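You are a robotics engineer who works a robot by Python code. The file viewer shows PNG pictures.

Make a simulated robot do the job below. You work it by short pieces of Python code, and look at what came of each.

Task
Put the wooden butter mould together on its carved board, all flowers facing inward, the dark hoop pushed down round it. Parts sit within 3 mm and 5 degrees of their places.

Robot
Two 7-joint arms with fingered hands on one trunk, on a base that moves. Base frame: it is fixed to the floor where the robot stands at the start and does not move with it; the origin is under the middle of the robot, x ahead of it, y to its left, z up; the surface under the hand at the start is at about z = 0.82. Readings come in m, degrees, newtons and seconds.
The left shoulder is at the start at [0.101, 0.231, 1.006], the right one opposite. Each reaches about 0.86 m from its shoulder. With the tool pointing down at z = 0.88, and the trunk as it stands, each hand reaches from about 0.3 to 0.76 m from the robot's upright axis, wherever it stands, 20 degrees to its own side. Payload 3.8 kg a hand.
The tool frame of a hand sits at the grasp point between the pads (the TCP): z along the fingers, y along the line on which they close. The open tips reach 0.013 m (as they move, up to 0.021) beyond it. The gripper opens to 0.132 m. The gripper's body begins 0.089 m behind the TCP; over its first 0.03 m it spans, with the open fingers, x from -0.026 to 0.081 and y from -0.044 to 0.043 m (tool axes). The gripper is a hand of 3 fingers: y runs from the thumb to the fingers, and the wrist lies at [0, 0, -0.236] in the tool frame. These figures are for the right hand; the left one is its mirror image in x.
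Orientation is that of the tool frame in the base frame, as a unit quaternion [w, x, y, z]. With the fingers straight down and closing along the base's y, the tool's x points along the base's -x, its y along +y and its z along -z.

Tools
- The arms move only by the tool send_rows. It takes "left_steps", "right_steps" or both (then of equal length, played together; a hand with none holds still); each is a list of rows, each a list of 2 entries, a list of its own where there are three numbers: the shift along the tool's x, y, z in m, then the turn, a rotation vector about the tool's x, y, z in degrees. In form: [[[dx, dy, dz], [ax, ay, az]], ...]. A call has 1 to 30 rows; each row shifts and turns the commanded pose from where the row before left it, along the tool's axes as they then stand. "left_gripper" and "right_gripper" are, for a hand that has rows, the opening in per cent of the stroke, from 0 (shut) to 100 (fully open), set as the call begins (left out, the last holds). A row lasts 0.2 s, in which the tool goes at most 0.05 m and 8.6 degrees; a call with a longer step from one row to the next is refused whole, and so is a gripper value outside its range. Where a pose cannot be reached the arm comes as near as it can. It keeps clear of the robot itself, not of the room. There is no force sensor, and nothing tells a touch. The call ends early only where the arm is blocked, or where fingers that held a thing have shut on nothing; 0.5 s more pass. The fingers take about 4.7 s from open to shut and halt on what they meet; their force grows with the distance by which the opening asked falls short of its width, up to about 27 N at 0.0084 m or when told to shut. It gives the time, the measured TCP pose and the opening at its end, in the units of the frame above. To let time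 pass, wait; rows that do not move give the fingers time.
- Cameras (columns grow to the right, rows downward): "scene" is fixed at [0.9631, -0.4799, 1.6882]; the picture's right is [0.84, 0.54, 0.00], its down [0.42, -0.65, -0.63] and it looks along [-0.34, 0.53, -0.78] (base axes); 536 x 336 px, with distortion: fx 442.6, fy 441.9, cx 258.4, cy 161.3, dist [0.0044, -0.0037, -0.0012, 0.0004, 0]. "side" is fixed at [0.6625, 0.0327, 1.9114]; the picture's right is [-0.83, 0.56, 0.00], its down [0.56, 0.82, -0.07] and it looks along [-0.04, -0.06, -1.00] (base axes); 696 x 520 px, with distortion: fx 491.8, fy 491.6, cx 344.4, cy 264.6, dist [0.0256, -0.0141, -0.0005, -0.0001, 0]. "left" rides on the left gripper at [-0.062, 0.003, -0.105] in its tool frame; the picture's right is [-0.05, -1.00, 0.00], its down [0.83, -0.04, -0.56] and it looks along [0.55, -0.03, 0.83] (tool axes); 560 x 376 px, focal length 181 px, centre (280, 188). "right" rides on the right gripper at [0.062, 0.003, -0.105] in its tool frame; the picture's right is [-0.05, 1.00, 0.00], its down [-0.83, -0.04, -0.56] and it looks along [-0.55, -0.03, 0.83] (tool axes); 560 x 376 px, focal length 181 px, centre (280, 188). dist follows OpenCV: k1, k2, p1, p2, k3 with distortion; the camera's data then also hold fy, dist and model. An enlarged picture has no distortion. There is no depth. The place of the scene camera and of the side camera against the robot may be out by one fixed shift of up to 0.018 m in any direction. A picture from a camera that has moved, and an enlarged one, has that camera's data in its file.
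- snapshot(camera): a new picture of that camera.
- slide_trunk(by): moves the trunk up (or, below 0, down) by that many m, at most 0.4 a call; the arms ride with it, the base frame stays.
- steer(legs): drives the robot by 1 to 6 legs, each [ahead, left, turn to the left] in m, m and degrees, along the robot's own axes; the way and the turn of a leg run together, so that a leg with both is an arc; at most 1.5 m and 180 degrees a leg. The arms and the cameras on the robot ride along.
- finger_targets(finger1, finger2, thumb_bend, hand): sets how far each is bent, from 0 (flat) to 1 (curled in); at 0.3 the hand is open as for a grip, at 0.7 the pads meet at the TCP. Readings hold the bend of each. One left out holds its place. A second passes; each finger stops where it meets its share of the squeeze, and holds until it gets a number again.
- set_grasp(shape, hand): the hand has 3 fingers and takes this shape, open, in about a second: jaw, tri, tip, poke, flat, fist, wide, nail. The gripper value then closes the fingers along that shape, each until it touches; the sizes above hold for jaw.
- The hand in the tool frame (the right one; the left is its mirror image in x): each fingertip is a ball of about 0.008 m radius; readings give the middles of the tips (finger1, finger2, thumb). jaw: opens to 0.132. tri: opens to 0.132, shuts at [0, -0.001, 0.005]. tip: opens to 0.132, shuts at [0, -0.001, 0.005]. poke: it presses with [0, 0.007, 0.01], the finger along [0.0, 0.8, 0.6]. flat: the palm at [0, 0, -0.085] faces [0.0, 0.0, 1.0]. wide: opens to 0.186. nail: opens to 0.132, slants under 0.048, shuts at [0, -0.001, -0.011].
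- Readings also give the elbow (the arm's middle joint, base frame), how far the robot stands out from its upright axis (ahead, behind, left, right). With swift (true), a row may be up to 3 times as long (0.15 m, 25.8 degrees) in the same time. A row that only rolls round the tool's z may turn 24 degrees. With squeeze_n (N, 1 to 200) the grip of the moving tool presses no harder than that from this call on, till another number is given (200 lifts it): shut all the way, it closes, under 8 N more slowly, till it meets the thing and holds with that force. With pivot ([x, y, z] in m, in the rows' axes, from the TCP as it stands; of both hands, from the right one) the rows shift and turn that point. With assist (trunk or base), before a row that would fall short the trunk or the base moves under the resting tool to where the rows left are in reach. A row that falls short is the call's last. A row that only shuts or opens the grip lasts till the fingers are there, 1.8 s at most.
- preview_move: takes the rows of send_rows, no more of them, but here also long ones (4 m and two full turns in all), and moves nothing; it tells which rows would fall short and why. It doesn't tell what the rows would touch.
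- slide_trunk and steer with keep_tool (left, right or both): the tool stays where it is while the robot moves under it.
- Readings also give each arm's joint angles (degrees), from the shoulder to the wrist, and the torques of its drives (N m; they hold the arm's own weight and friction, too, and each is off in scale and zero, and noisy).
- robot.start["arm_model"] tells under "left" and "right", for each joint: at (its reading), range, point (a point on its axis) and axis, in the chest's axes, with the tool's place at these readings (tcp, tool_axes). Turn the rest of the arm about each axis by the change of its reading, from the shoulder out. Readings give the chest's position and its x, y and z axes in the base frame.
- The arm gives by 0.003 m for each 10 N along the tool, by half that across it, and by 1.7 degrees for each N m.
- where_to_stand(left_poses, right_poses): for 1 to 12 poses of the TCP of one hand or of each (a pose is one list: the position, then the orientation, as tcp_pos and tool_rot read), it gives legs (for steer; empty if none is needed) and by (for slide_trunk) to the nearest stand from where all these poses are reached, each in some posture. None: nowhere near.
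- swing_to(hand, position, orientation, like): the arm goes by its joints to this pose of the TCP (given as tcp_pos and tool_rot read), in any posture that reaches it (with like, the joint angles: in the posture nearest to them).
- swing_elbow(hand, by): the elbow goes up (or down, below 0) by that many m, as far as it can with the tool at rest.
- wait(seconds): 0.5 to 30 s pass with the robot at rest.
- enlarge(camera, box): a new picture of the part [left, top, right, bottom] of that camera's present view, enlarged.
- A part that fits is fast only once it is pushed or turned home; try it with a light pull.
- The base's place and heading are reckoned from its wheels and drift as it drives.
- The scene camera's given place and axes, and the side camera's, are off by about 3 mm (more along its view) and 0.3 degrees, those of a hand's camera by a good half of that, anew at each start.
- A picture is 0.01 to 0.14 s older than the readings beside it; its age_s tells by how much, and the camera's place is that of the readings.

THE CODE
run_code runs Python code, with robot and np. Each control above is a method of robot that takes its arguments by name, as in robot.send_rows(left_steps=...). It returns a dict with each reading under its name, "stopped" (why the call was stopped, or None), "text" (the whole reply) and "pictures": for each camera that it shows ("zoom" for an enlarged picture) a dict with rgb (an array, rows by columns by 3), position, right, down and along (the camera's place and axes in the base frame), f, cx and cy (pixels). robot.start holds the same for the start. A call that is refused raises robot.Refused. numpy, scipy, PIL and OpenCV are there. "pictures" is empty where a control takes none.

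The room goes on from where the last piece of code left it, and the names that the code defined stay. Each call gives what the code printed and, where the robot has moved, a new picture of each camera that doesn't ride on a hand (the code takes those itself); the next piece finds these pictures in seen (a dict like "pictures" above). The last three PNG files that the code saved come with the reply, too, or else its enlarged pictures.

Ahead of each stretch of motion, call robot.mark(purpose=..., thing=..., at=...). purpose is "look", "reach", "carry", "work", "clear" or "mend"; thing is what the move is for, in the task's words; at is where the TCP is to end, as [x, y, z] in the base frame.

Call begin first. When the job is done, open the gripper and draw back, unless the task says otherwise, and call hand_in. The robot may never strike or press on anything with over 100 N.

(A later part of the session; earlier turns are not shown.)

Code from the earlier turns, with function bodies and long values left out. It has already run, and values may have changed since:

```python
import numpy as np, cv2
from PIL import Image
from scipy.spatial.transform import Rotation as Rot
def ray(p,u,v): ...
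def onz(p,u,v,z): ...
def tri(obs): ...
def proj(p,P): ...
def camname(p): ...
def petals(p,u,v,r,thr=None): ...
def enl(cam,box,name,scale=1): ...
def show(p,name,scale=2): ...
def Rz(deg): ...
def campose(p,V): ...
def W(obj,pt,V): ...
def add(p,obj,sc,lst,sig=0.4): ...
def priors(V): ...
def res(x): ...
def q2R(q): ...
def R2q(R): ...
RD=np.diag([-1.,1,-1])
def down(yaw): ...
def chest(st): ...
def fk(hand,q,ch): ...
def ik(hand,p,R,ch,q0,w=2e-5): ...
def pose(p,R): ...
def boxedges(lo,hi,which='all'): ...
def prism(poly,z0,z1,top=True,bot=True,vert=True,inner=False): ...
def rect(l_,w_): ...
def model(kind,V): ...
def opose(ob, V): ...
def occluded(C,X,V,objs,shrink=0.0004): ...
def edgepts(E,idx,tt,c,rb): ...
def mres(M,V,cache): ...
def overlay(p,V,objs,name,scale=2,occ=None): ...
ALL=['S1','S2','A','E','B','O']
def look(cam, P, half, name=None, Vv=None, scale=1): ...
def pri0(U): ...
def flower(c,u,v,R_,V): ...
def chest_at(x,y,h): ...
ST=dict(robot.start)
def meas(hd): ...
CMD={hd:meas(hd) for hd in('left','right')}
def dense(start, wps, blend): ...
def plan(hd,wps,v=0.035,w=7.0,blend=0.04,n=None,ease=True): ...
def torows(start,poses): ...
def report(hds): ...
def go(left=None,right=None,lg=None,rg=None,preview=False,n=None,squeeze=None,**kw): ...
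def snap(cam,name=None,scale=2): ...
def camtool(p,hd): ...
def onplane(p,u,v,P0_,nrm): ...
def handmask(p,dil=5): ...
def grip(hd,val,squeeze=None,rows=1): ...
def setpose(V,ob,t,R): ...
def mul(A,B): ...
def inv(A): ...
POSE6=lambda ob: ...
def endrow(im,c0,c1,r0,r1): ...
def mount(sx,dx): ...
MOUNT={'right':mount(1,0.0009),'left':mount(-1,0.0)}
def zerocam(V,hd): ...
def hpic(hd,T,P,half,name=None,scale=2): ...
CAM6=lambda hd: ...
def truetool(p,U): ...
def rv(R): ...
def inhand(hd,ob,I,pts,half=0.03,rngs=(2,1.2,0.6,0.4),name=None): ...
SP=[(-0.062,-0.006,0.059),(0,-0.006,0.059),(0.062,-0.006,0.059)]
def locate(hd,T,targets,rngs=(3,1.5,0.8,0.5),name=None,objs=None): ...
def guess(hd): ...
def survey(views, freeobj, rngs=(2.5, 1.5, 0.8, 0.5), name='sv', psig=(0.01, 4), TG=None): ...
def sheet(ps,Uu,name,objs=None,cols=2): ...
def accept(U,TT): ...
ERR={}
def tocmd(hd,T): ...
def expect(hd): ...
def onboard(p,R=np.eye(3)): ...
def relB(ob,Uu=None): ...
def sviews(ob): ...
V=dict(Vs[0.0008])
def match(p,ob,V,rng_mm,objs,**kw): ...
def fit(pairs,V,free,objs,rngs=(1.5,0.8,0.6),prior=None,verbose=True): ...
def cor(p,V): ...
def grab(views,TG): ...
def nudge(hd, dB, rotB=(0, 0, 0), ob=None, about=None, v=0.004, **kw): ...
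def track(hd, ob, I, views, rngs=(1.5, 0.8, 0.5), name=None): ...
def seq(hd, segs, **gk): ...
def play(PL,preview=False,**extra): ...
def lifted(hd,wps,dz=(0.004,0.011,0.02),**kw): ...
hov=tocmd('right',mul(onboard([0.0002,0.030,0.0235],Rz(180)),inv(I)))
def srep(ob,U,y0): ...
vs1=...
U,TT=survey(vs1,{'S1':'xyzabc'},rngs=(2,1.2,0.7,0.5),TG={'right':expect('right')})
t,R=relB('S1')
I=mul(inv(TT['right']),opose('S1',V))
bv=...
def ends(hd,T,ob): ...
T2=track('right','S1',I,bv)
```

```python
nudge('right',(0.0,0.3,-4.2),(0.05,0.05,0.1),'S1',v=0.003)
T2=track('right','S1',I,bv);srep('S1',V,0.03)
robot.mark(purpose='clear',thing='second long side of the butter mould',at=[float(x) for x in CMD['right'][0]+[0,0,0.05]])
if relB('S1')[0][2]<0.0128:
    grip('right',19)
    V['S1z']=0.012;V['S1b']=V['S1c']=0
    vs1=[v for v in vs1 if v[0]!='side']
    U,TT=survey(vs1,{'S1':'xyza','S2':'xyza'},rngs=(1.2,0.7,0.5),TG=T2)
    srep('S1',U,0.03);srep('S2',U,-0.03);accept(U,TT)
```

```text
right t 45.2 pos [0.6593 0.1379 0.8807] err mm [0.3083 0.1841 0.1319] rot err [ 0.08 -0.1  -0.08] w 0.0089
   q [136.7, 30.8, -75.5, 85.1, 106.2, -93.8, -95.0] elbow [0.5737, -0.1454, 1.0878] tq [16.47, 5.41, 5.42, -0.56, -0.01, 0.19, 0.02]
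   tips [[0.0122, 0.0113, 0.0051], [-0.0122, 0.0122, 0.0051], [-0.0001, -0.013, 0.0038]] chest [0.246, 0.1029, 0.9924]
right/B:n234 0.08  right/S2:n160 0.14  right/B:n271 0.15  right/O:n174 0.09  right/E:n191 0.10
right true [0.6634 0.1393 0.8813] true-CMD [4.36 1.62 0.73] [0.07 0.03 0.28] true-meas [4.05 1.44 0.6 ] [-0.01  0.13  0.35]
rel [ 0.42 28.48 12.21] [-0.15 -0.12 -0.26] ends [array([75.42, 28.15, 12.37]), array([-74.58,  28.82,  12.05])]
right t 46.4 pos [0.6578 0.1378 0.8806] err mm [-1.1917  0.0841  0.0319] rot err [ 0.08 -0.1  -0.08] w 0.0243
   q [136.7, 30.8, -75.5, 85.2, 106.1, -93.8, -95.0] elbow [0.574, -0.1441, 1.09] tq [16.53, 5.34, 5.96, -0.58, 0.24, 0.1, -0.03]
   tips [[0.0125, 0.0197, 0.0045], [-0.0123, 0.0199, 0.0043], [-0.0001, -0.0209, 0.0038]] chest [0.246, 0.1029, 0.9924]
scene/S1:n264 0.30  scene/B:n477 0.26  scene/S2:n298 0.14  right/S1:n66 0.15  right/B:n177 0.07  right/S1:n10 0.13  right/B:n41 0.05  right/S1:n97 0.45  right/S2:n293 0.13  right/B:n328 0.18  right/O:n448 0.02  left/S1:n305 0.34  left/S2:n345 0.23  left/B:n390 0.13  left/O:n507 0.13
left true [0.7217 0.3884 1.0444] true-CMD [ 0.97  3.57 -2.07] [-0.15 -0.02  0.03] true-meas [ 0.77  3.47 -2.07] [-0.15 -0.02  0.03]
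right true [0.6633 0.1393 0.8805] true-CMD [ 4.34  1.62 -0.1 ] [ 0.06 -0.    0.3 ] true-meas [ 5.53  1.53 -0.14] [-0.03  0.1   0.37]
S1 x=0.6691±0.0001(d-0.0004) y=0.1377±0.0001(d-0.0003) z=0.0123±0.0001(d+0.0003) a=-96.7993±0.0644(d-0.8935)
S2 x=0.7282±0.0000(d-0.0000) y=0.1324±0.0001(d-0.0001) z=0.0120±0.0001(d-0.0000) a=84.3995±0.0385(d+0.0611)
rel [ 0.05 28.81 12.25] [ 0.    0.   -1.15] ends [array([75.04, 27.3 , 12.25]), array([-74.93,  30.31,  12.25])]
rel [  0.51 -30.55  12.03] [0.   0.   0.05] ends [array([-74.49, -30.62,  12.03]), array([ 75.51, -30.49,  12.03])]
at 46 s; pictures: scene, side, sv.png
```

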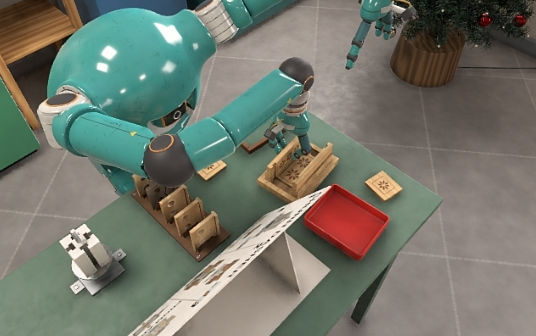

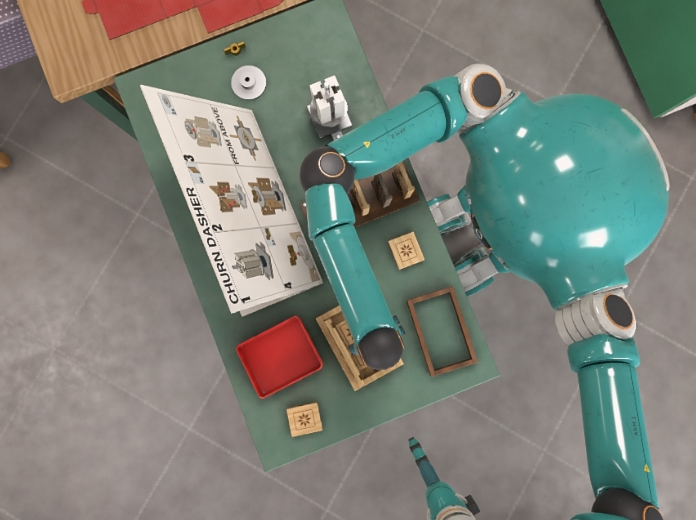

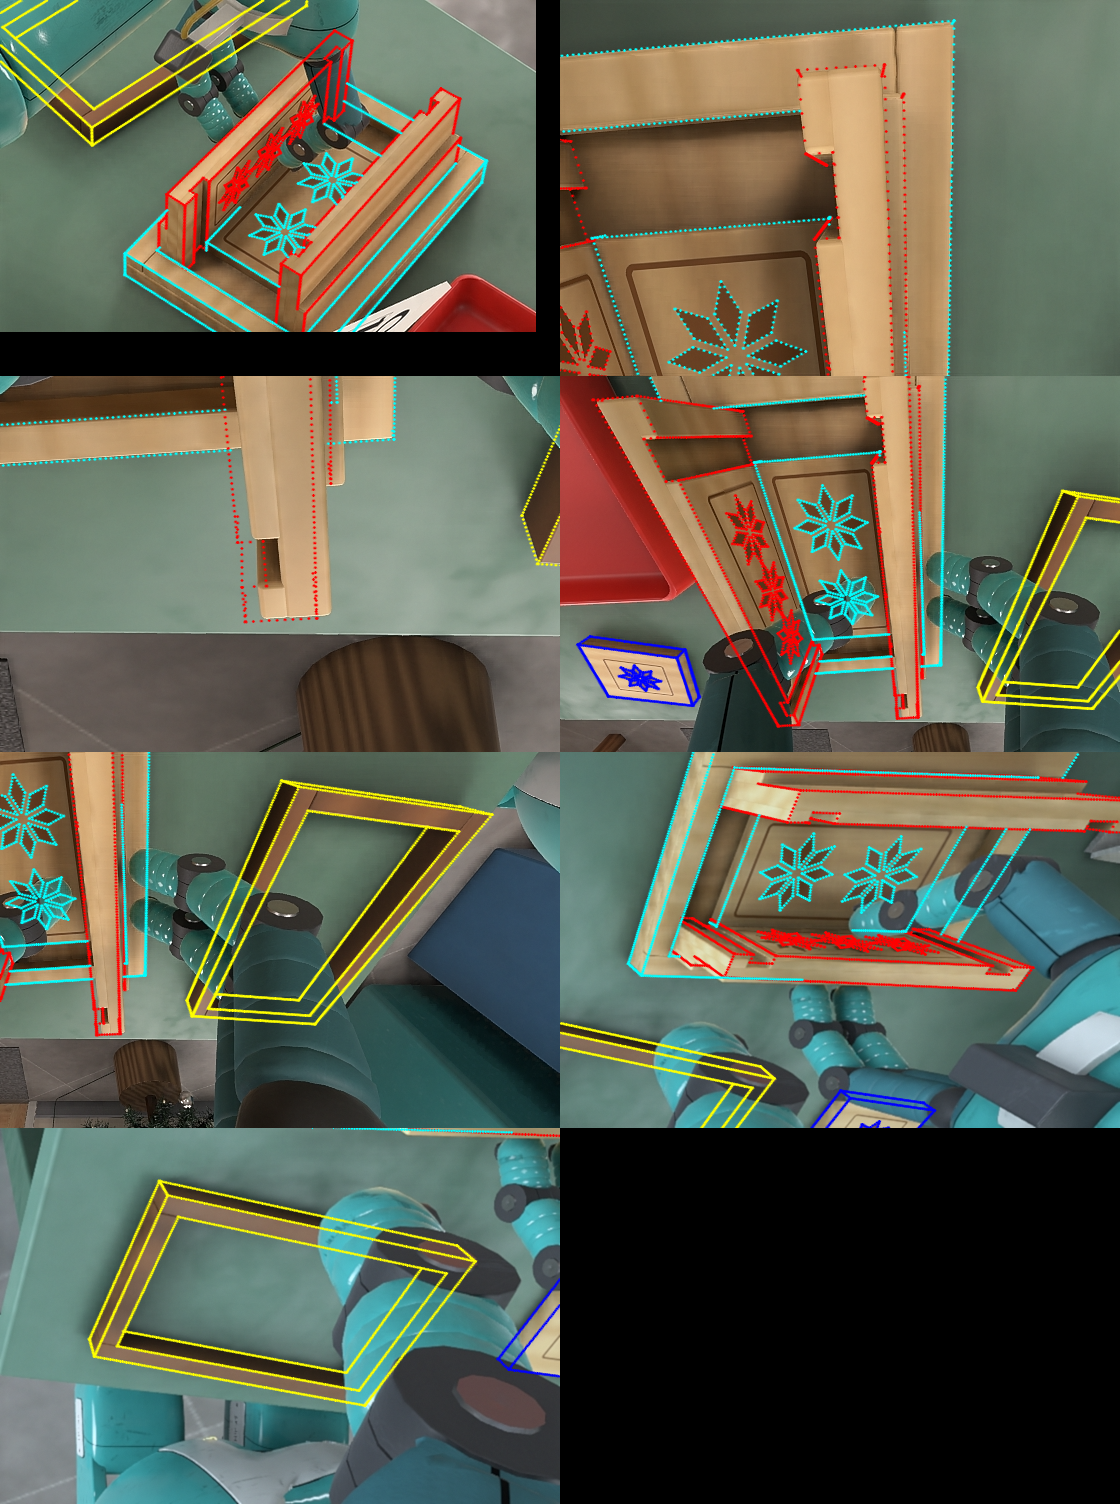

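```python
setpose(V,'S1',*onboard([0.0003,0.0301,0.012],Rz(180)))
U,TT=survey(vs1[:4]+vs1[5:],{'S1':'xyza','S2':'xyza'},rngs=(1.0,0.7,0.5),TG=TT)
srep('S1',U,0.03);srep('S2',U,-0.03);accept(U,TT)
```

```text
scene/S1:n317 0.13  scene/B:n480 0.14  scene/S2:n293 0.14  right/S1:n69 0.10  right/B:n169 0.07  right/S1:n69 0.08  right/B:n51 0.10  right/S1:n224 0.14  right/S2:n289 0.13  right/B:n279 0.14  left/S1:n398 0.13  left/S2:n354 0.22  left/B:n423 0.14  left/O:n507 0.13
left true [0.7216 0.3882 1.0447] true-CMD [ 0.93  3.39 -1.82] [-0.09 -0.04  0.03] true-meas [ 0.73  3.29 -1.82] [-0.09 -0.04  0.03]
right true [0.6632 0.1394 0.8803] true-CMD [ 4.21  1.64 -0.27] [ 0.   -0.18  0.32] true-meas [ 5.4   1.55 -0.3 ] [-0.08 -0.08  0.4 ]
S1 x=0.6678±0.0000(d-0.0000) y=0.1380±0.0001(d-0.0001) z=0.0119±0.0001(d-0.0001) a=-95.5993±0.0339(d+0.0503)
S2 x=0.7282±0.0000(d-0.0000) y=0.1324±0.0001(d+0.0001) z=0.0120±0.0001(d-0.0001) a=84.3979±0.0385(d-0.0016)
rel [ 0.16 30.11 11.93] [0.   0.   0.05] ends [array([75.16, 30.17, 11.93]), array([-74.84,  30.04,  11.93])]
rel [  0.57 -30.53  11.97] [0.   0.   0.05] ends [array([-74.43, -30.59,  11.97]), array([ 75.57, -30.47,  11.97])]
at 46 s; pictures: sv.png
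```

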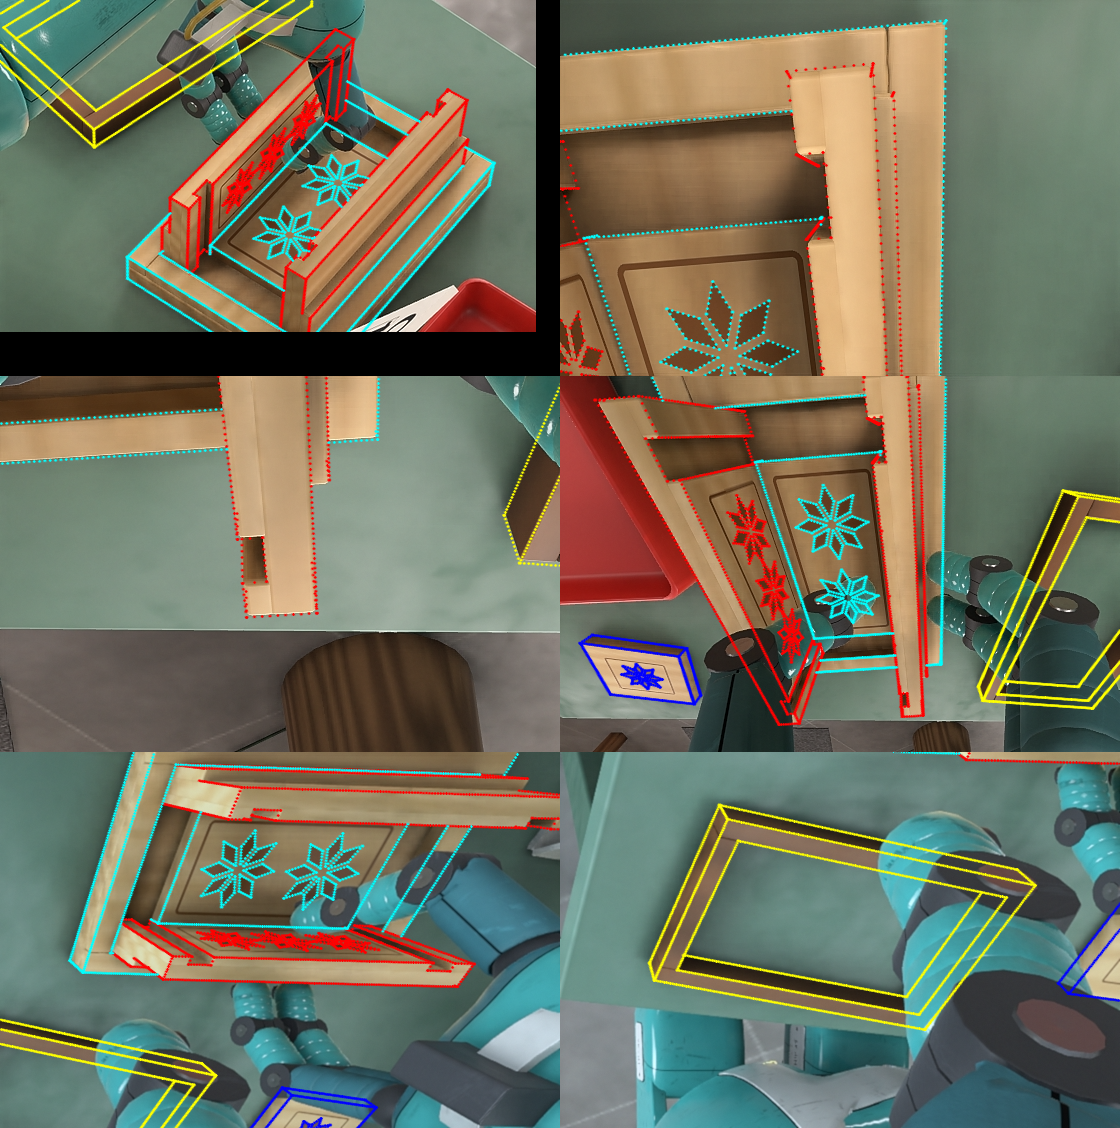

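```python
ERR['left']=(np.array([0.0012,0.003,-0.0015]),Rot.from_rotvec(np.radians([-0.08,0,0.1])).as_matrix())
ERR['right']=(np.array([0.0038,0.0014,0.0]),Rot.from_rotvec(np.radians([-0.1,0.03,0.45])).as_matrix())
def Rx(d): return Rot.from_euler('x',d,degrees=True).as_matrix()
def Ry(d): return Rot.from_euler('y',d,degrees=True).as_matrix()
RE=down(V['Ea']+90)@Rx(-0.8)
print('thumb, finger z',(RE@[0,-0.041,0.0038])[2],(RE@[0,0.041,0.005])[2])
gE=(W('E',[0,0,0.0127],V)-RE[:,0]*0.004+RE[:,1]*0.0005,RE)
def horiz(az,up):
    z=np.array([np.cos(np.radians(az)),np.sin(np.radians(az)),0]);x=np.array([0,0,float(up)]);return np.stack([x,np.cross(z,x),z],1)
HL=(np.array([0.63,0.08,0.985]),horiz(V['Ba']-180,1))
print('turn',rv(HL[1]@RE.T))
def simpath(hd,poses,every=3):
    q=np.array(ST[hd+'_joint angles']);ch=chest(ST)
    for n_,(p,R) in enumerate(poses):
        q,er=ik(hd,p,R,ch,q)
        if n_%every==0 or er>1e-3 or n_==len(poses)-1: print(n_,np.round(q),'elbow',np.round(fk(hd,q,ch)[2][3],3),round(er,4))
gEc=tocmd('left',gE)
wl=[(gEc[0]+[-0.01,0.01,0.09],gEc[1]),(gEc[0]+[0,0,0.025],gEc[1])]
full=plan('left',wl+[gEc,(gEc[0]+[-0.01,0,0.08],gEc[1]),tocmd('left',HL)],blend=0.001)
simpath('left',full);play({'left':full},preview=True)
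```

```text
thumb, finger z -0.004372078985140312 -0.004427063226141565
turn [-87.74  21.32  13.83]
0 [153.  86. -87.  87. -66. 114. -51.] elbow [0.515 0.544 1.147] 0.0
3 [150.  78. -91.  81. -67. 107. -31.] elbow [0.547 0.509 1.148] 0.0
6 [146.  68. -94.  72. -67. 102. -12.] elbow [0.581 0.461 1.143] 0.0
9 [143.  56. -96.  57. -67.  98.   4.] elbow [0.611 0.399 1.129] 0.0
12 [137.  47. -98.  47. -67.  93.  12.] elbow [0.631 0.356 1.092] 0.0
15 [139.  47. -97.  47. -67.  95.  13.] elbow [0.628 0.355 1.103] 0.0
18 [138.  60. -90.  65. -56.  89.  22.] elbow [0.611 0.423 1.111] 0.0
21 [132.  73. -84.  83. -43.  75.  28.] elbow [0.585 0.492 1.093] 0.0
24 [123.  83. -78. 101. -29.  55.  26.] elbow [0.554 0.543 1.069] 0.0
27 [107.  88. -68. 118.  -9.  35.  10.] elbow [0.53  0.575 1.037] 0.0
30 [ 91.  86. -55. 126.   6.  25.  -6.] elbow [0.525 0.582 0.999] 0.0
31 rows: every row is in reach
left fingertips at the last pose, as now bent (base frame): [[0.554, 0.081, 0.974], [0.554, 0.081, 0.998], [0.703, 0.067, 0.986]]
at 46 s; pictures: scene, side
```

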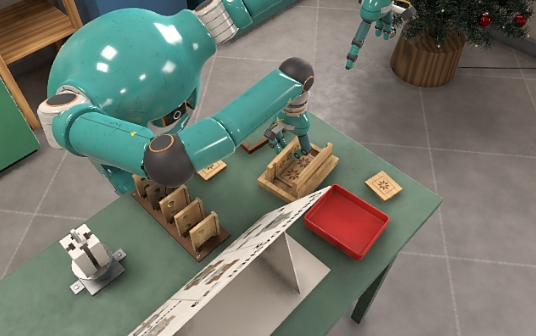

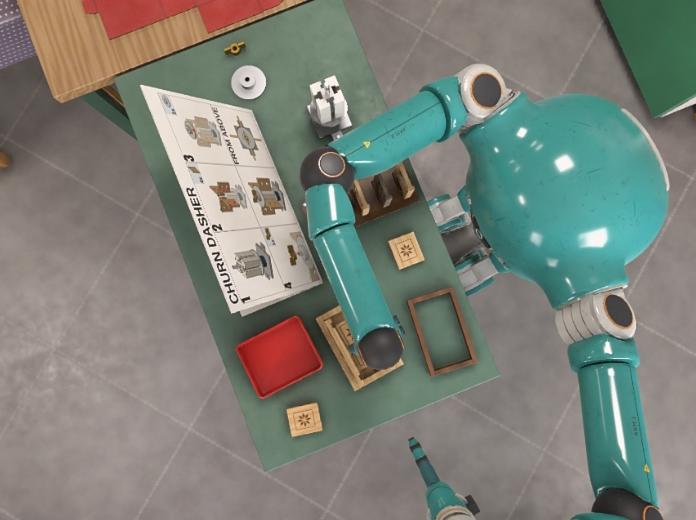

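```python
HL=(np.array([0.645,0.08,1.0]),horiz(-106,1))
wr=tocmd('right',(HL[0]+HL[1][:,2]*0.008+[0,0,0.066],down(-16)))
p0,Rc=CMD['right']
wpr=[(p0+[0,0,0.06],Rc),wr]
go(left=wl,right=wpr,preview=True,blend=0.03)
robot.mark(purpose='reach',thing='end panel of the butter mould',at=[float(x) for x in gEc[0]])
go(left=wl,right=wpr,lg=63,rg=22,blend=0.03)
U,TT=survey([('left','E',(0,0,0.01),0.05),('left','B',(0,0,0.04),0.1,['B','S2','S1']),('side','B',(0,0,0.04),0.1,['B','S1','S2']),('right','B',(0,0,0.04),0.1,['B','S1','S2'])],{},rngs=(3,1.5,0.8,0.5),TG={hd:expect(hd) for hd in CMD})
Ih=mul(inv(TT['left']),opose('E',V));print('plate top centre in tool',Ih[0]+Ih[1]@[0,0,V['ET']],Ih[1])
pl=hpic('left',TT['left'],TT['left'][0],0.062,'pl')
```

```text
18 rows: every row is in reach
left fingertips at the last pose, as now bent (base frame): [[0.826, 0.248, 0.856], [0.817, 0.226, 0.856], [0.959, 0.179, 0.855]]
right fingertips at the last pose, as now bent (base frame): [[0.633, 0.094, 1.06], [0.656, 0.087, 1.06], [0.633, 0.051, 1.061]]
left t 50.5 pos [0.8909 0.2062 0.8596] err mm [ 0.6355 -1.2542 -0.5243] rot err [ 0.09 -0.01  0.14] w 0.083
   q [134.8, 46.4, -96.9, 47.1, -68.4, 91.3, 12.5] elbow [0.6317, 0.3538, 1.0819] tq [26.75, 2.81, 3.92, -0.88, -0.07, -0.05, -0.01]
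   tips [[-0.0114, 0.0479, 0.006], [0.0119, 0.049, 0.0059], [-0.0004, -0.0501, 0.0035]] chest [0.246, 0.1029, 0.9927]
right t 50.5 pos [0.6379 0.0701 1.0646] err mm [-1.0949 -0.8099 -1.4   ] rot err [-0.13 -0.2   0.12] w 0.0285
   q [159.6, 42.1, -81.8, 78.2, 126.1, -104.3, -6.0] elbow [0.5047, -0.1835, 1.2114] tq [14.47, 5.02, 4.9, -2.03, 0.23, 0.16, -0.07]
   tips [[0.0122, 0.0222, 0.0048], [-0.0119, 0.0227, 0.0054], [0.0, -0.0227, 0.0034]] chest [0.246, 0.1029, 0.9927]
left/E:n170 0.09  left/B:n152 0.65  left/S2:n24 0.49  left/S1:n69 0.30  side/B:n527 0.10  side/S1:n143 0.19  side/S2:n363 0.19  right/B:n563 0.15  right/S1:n273 0.11  right/S2:n276 0.14
left true [0.8934 0.208  0.8579] true-CMD [ 3.09  0.58 -2.26] [-0.48  0.43 -0.13] true-meas [ 2.45  1.84 -1.73] [-0.58  0.44 -0.27]
right true [0.6421 0.0716 1.0652] true-CMD [ 3.08  0.68 -0.84] [ 0.   -0.1   0.58] true-meas [4.17 1.49 0.56] [0.13 0.1  0.46]
plate top centre in tool [0.0022 0.0017 0.0275] [[-0.0041 -0.9999  0.0094]
 [-0.9998  0.0042  0.0182]
 [-0.0182 -0.0093 -0.9998]]
at 50 s; pictures: scene, side, sv.png, pl.png
```

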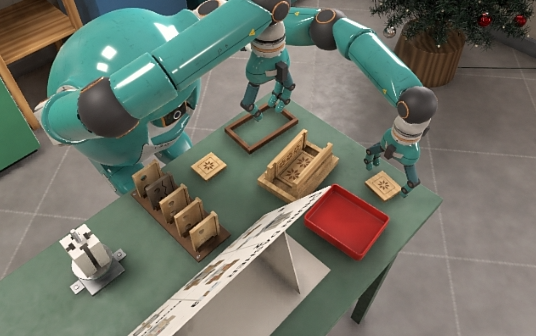

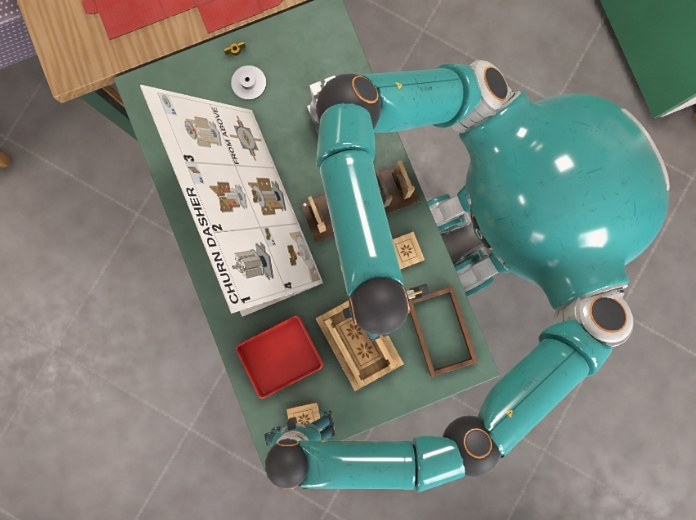

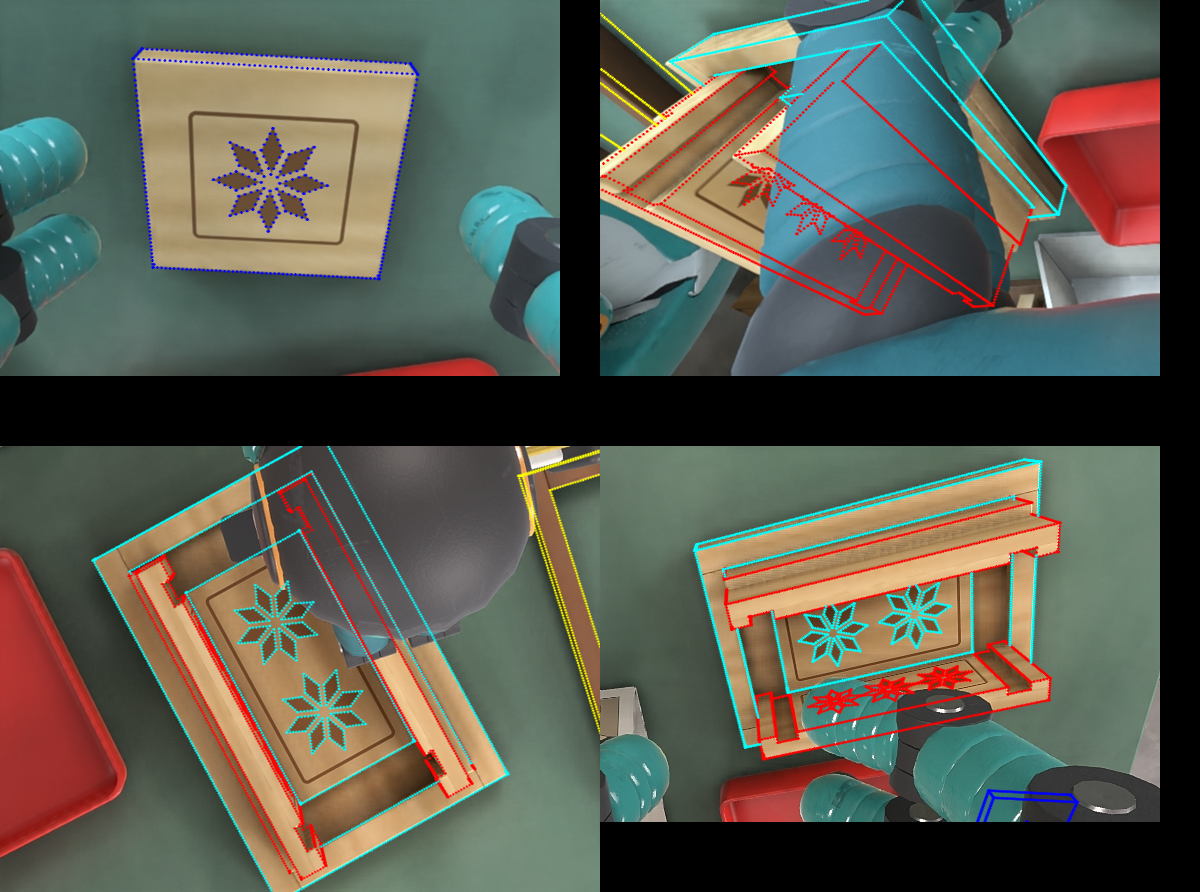

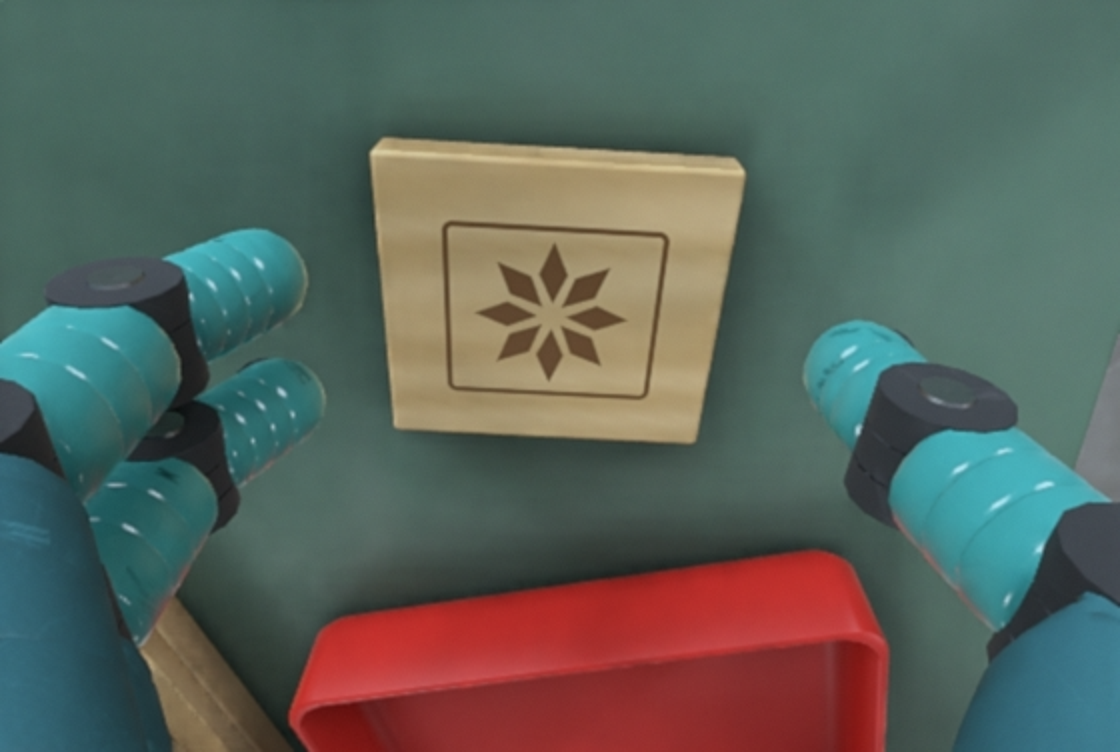

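```python
def survey2(hd,views,T,rs=0.15,rngs=(3,1.5,0.8,0.5),name=None):
    Uu=dict(V);zerocam(Uu,hd);ps,prs=grab(views,{hd:T})
    Uu,sg=fit(prs,Uu,CAM6(hd),ALL,rngs=rngs,prior=lambda U_:[U_[f'{hd}{q}']/(0.004 if q<3 else rs) for q in range(6)])
    Tt=truetool(ps[0],Uu)
    print(hd,'true',Tt[0],'true-CMD',np.round((Tt[0]-CMD[hd][0])*1000,2),rv(Tt[1]@CMD[hd][1].T),'true-meas',np.round((Tt[0]-meas(hd)[0])*1000,2),rv(Tt[1]@meas(hd)[1].T))
    if name: sheet(ps,Uu,name)
    return Tt
accept(U,{'right':TT['right']})
TL=survey2('left',[('left','E',(0,0,0.01),0.04)],expect('left'),rs=0.05)
def drawballs(p,T,w,name,scale=2):
    q=cor(p,V);im=cv2.resize(p['rgb'],None,fx=scale,fy=scale,interpolation=cv2.INTER_CUBIC).copy()
    for c_ in([0.012,w/2+0.008,0.005],[-0.012,w/2+0.008,0.005],[0,-w/2-0.009,0.004]):
        C=T[0]+T[1]@c_;vw=C-q['position'];vw/=np.linalg.norm(vw);u=np.cross(vw,[0.3,0.2,1]);u/=np.linalg.norm(u);v=np.cross(vw,u)
        an=np.linspace(0,2*np.pi,40);rad=0.008 if c_[0] else 0.009
        for x,y in(proj(q,C+rad*(np.outer(np.cos(an),u)+np.outer(np.sin(an),v)))+0.5)*scale-0.5: cv2.circle(im,(int(x*8),int(y*8)),8,(255,0,0),-1,cv2.LINE_AA,3)
    Image.fromarray(im).save(name+'.png')
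pl=hpic('left',TL,TL[0],0.062);drawballs(pl,TL,0.0825,'pl')
x1=look('scene',TL[0],0.05);drawballs(x1,TL,0.0825,'x1')
```

```text
left/E:n179 0.05
left true [0.8931 0.2078 0.8579] true-CMD [ 2.82  0.35 -2.24] [-0.08 -0.01  0.09] true-meas [ 2.19  1.6  -1.72] [-0.17  0.   -0.05]
at 50 s; pictures: pl.png, x1.png
```

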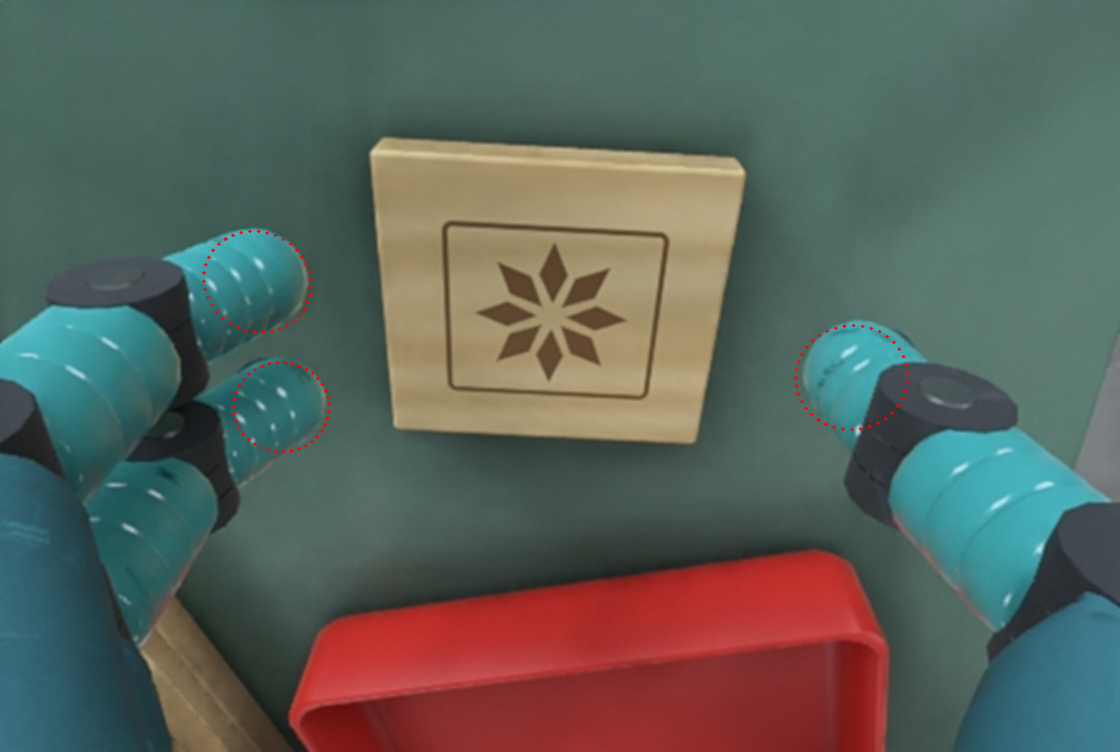

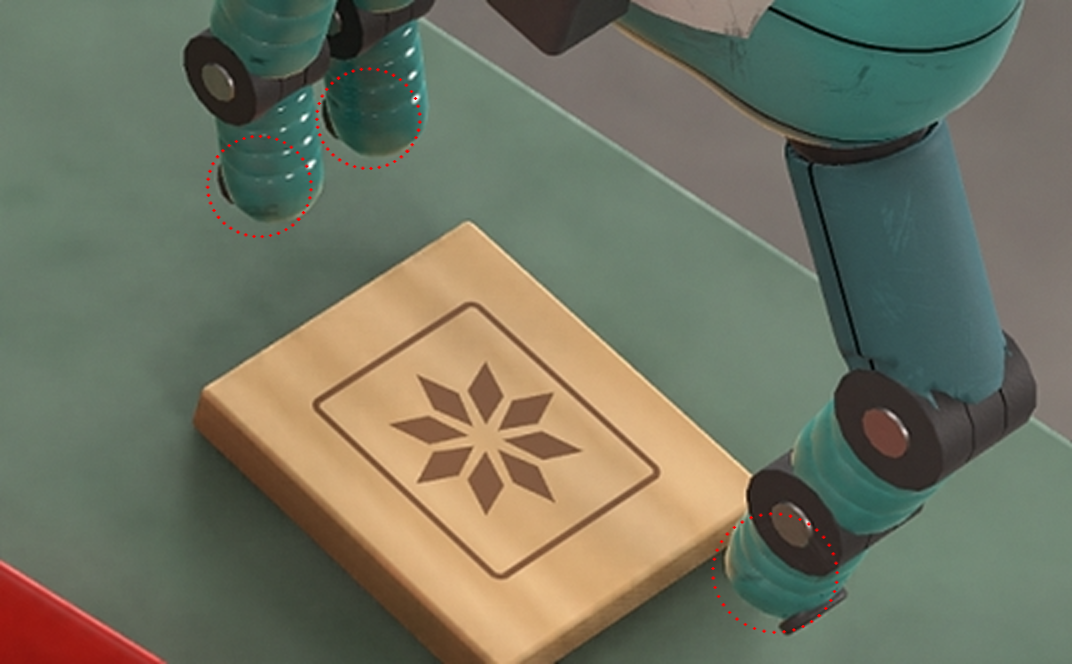

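```python
xs=cor(x1,V);pls=cor(pl,V);ds=[]
for (su,sv),(lu,lv),c_ in[((272,172),(279,404),[0.012,0.0495,0.005]),((378,107),(254,280),[-0.012,0.0495,0.005]),((779,563),(857,371),[0,-0.0503,0.004])]:
    X,er=tri([(xs,su/2-.25,sv/2-.25),(pls,lu/2-.25,lv/2-.25)]);d_=(X-TL[0])@TL[1]-c_;ds.append(d_);print(X,er,d_)
dm=np.mean(ds,0);MOUNT['left']=(MOUNT['left'][0]-dm,MOUNT['left'][1]);TL=(TL[0]+TL[1]@dm,TL[1]);accept(V,{'left':TL});print(TL[0],ERR['left'][0])
TR=TT['right']
pr_=hpic('right',TR,TR[0],0.04);drawballs(pr_,TR,0.0283,'pr')
x2=look('scene',TR[0],0.04);drawballs(x2,TR,0.0283,'x2')
```

```text
[0.8441 0.2173 0.8558] [0.17, 0.17] [-0.002  -0.0006 -0.0023]
[0.8529 0.2388 0.8558] [0.01, 0.01] [-0.0013 -0.0005 -0.0022]
[0.94   0.1901 0.8541] [0.56, 0.56] [-0.0016  0.0001 -0.0009]
[0.894  0.2092 0.8597] [ 0.0038  0.0017 -0.0004]
at 50 s; pictures: pr.png, x2.png
```

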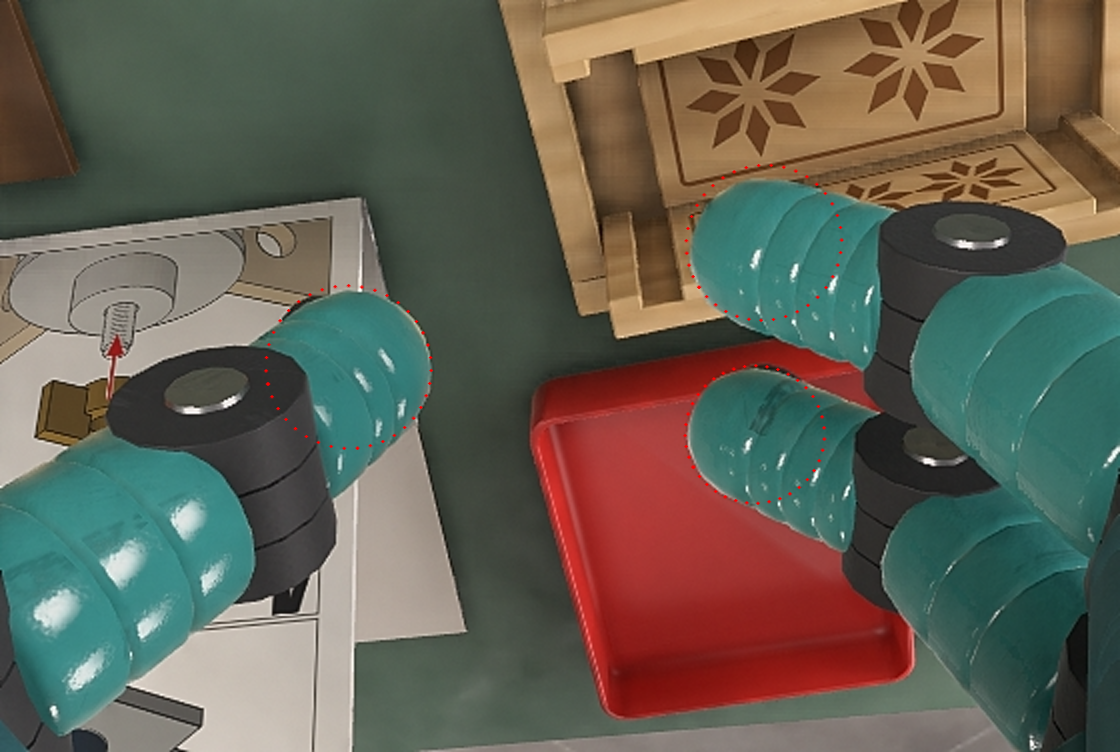

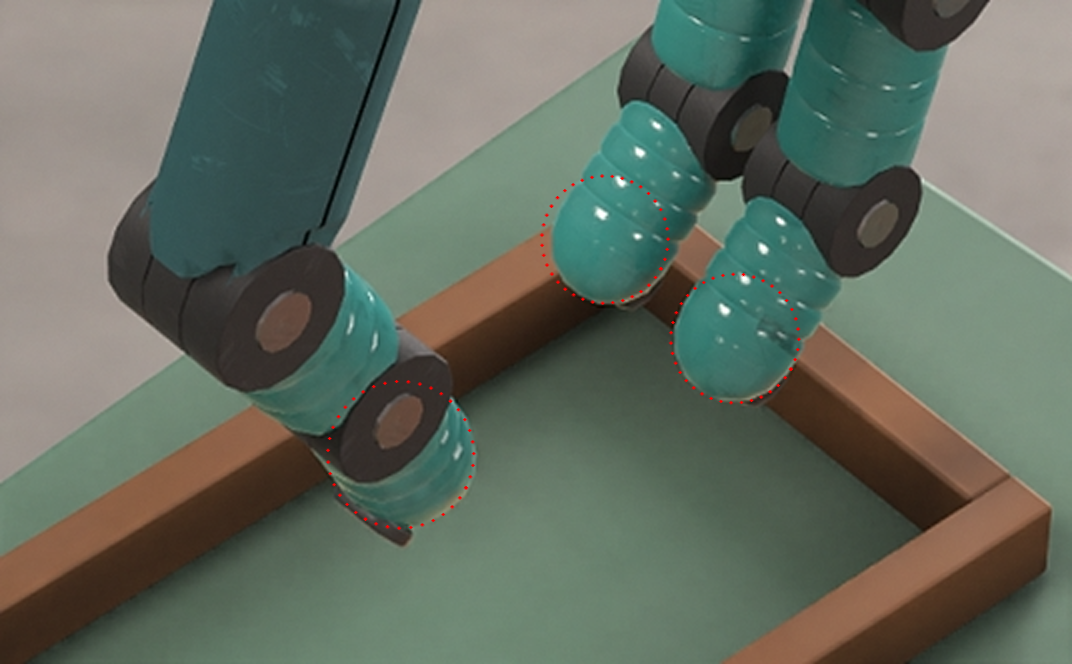

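```python
RE=down(V['Ea']+90)
gE=(W('E',[0,0,0.0132],V)-RE[:,0]*0.004,RE);gEc=tocmd('left',gE)
go(left=[(gEc[0]+[0,0,0.012],gEc[1]),gEc],lg=57,v=0.01,blend=0.005)
TL=survey2('left',[('left','E',(0,0,0.01),0.04)],expect('left'),rs=0.05);print('tcp above table',TL[0][2]-V['zt'])
Ih=mul(inv(TL),opose('E',V));print('plate top centre in tool',Ih[0]+Ih[1]@[0,0,V['ET']])
x1=look('scene',TL[0]-[0,0,0.005],0.04,'x1',scale=2)
```

```text
left t 52.0 pos [0.887  0.2083 0.8345] err mm [-1.1516 -0.2349 -0.0439] rot err [ 0.14 -0.13 -0.03] w 0.0755
   q [132.8, 48.4, -97.1, 52.2, -69.5, 87.4, 14.9] elbow [0.6358, 0.3676, 1.0736] tq [25.92, 1.95, 4.18, -1.2, -0.01, 0.03, -0.12]
   tips [[-0.0118, 0.0459, 0.0041], [0.0117, 0.0459, 0.0049], [0.0007, -0.0466, 0.004]] chest [0.2459, 0.103, 0.9928]
left/E:n167 0.05
left true [0.8914 0.211  0.8347] true-CMD [3.26 2.48 0.12] [-0.08 -0.01  0.08] true-meas [4.41 2.71 0.17] [-0.22  0.12  0.11]
tcp above table 0.013750237357879946
plate top centre in tool [ 0.0045 -0.0008  0.0042]
at 52 s; pictures: scene, side, x1.png
```

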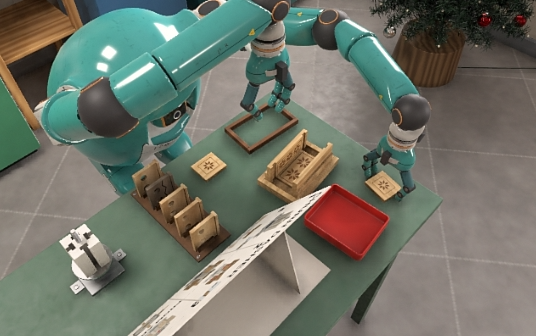

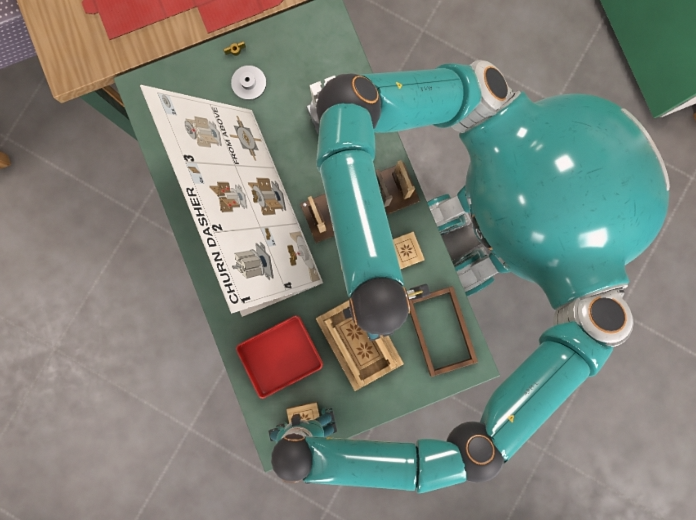

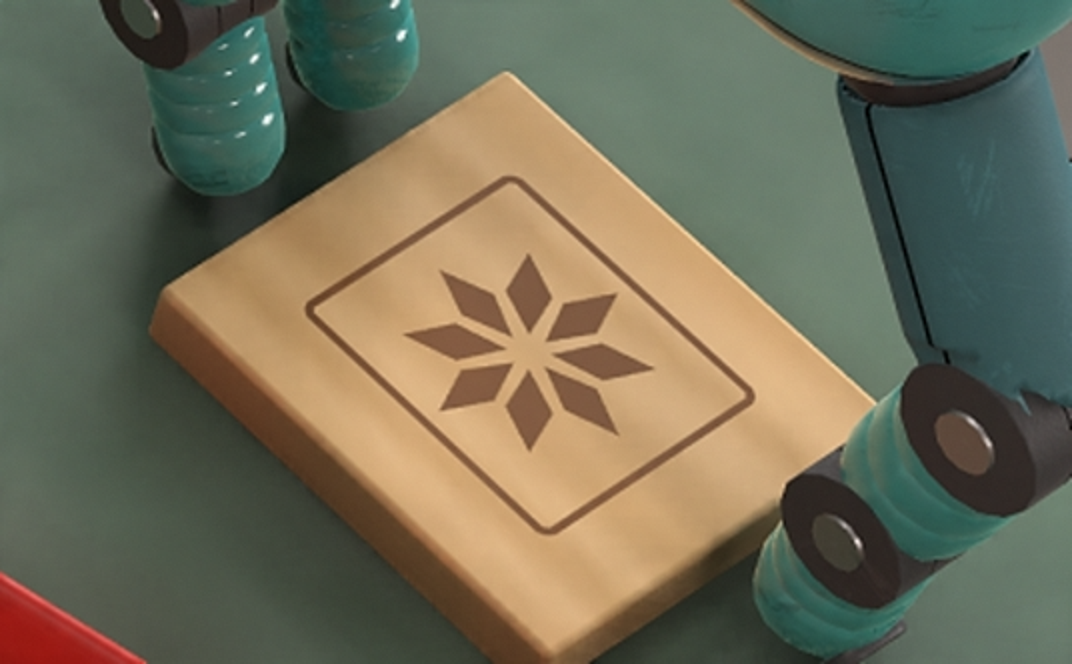

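```python
accept(V,{'left':TL})
p0,Rc=CMD['left']
go(left=[(p0+[0,0,-0.0013],Rc)],v=0.005)
grip('left',0,8)
za=robot.enlarge(camera='left',box=[190,80,370,240])['pictures']['zoom'];show(za,'za',1)
robot.mark(purpose='carry',thing='end panel of the butter mould',at=[float(x) for x in HL[0]])
p0,Rc=CMD['left']
play({'left':[(p0+[0,0,z],Rc) for z in(0.003,0.009,0.017,0.025,0.03)]})
zb=robot.enlarge(camera='left',box=[190,80,370,240])['pictures']['zoom'];show(zb,'zb',1)
x1=look('scene',CMD['left'][0]-[0,0,0.005],0.05,'x1',scale=2)
```

```text
left t 52.3 pos [0.887  0.2081 0.8344] err mm [-1.1516 -0.4349  1.1561] rot err [ 0.24 -0.07 -0.12] w 0.0755
   q [132.8, 48.4, -97.1, 52.2, -69.5, 87.4, 14.8] elbow [0.6358, 0.3676, 1.0736] tq [24.44, 2.43, 3.92, -0.74, -0.01, -0.15, -0.07]
   tips [[-0.0118, 0.0459, 0.0041], [0.0117, 0.0459, 0.0049], [0.0007, -0.0466, 0.004]] chest [0.2459, 0.103, 0.9928]
left t 53.7 pos [0.8866 0.2082 0.8343] err mm [-1.5516 -0.3349  1.0561] rot err [ 0.33 -0.01 -0.12] w 0.0624
   q [132.8, 48.3, -97.1, 52.0, -69.4, 87.6, 14.8] elbow [0.6362, 0.3662, 1.0743] tq [24.96, 2.21, 3.86, -0.86, -0.16, -0.34, -0.02]
   tips [[-0.0125, 0.0395, 0.0056], [0.0113, 0.0403, 0.0054], [-0.0001, -0.0383, 0.0043]] chest [0.2458, 0.1029, 0.9927]
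left t 55.0 pos [0.889  0.21   0.8637] err mm [0.8484 1.4651 0.4561] rot err [ 0.2  -0.23 -0.12] w 0.0623
   q [135.1, 48.0, -96.4, 49.8, -69.1, 90.7, 13.6] elbow [0.6294, 0.3639, 1.0872] tq [26.66, 1.93, 4.12, -1.22, -0.02, 0.1, -0.12]
   tips [[-0.0125, 0.0395, 0.0056], [0.0113, 0.0403, 0.0054], [-0.0001, -0.0383, 0.0043]] chest [0.2459, 0.1029, 0.9927]
at 55 s; pictures: scene, side, za.png, zb.png, x1.png
```

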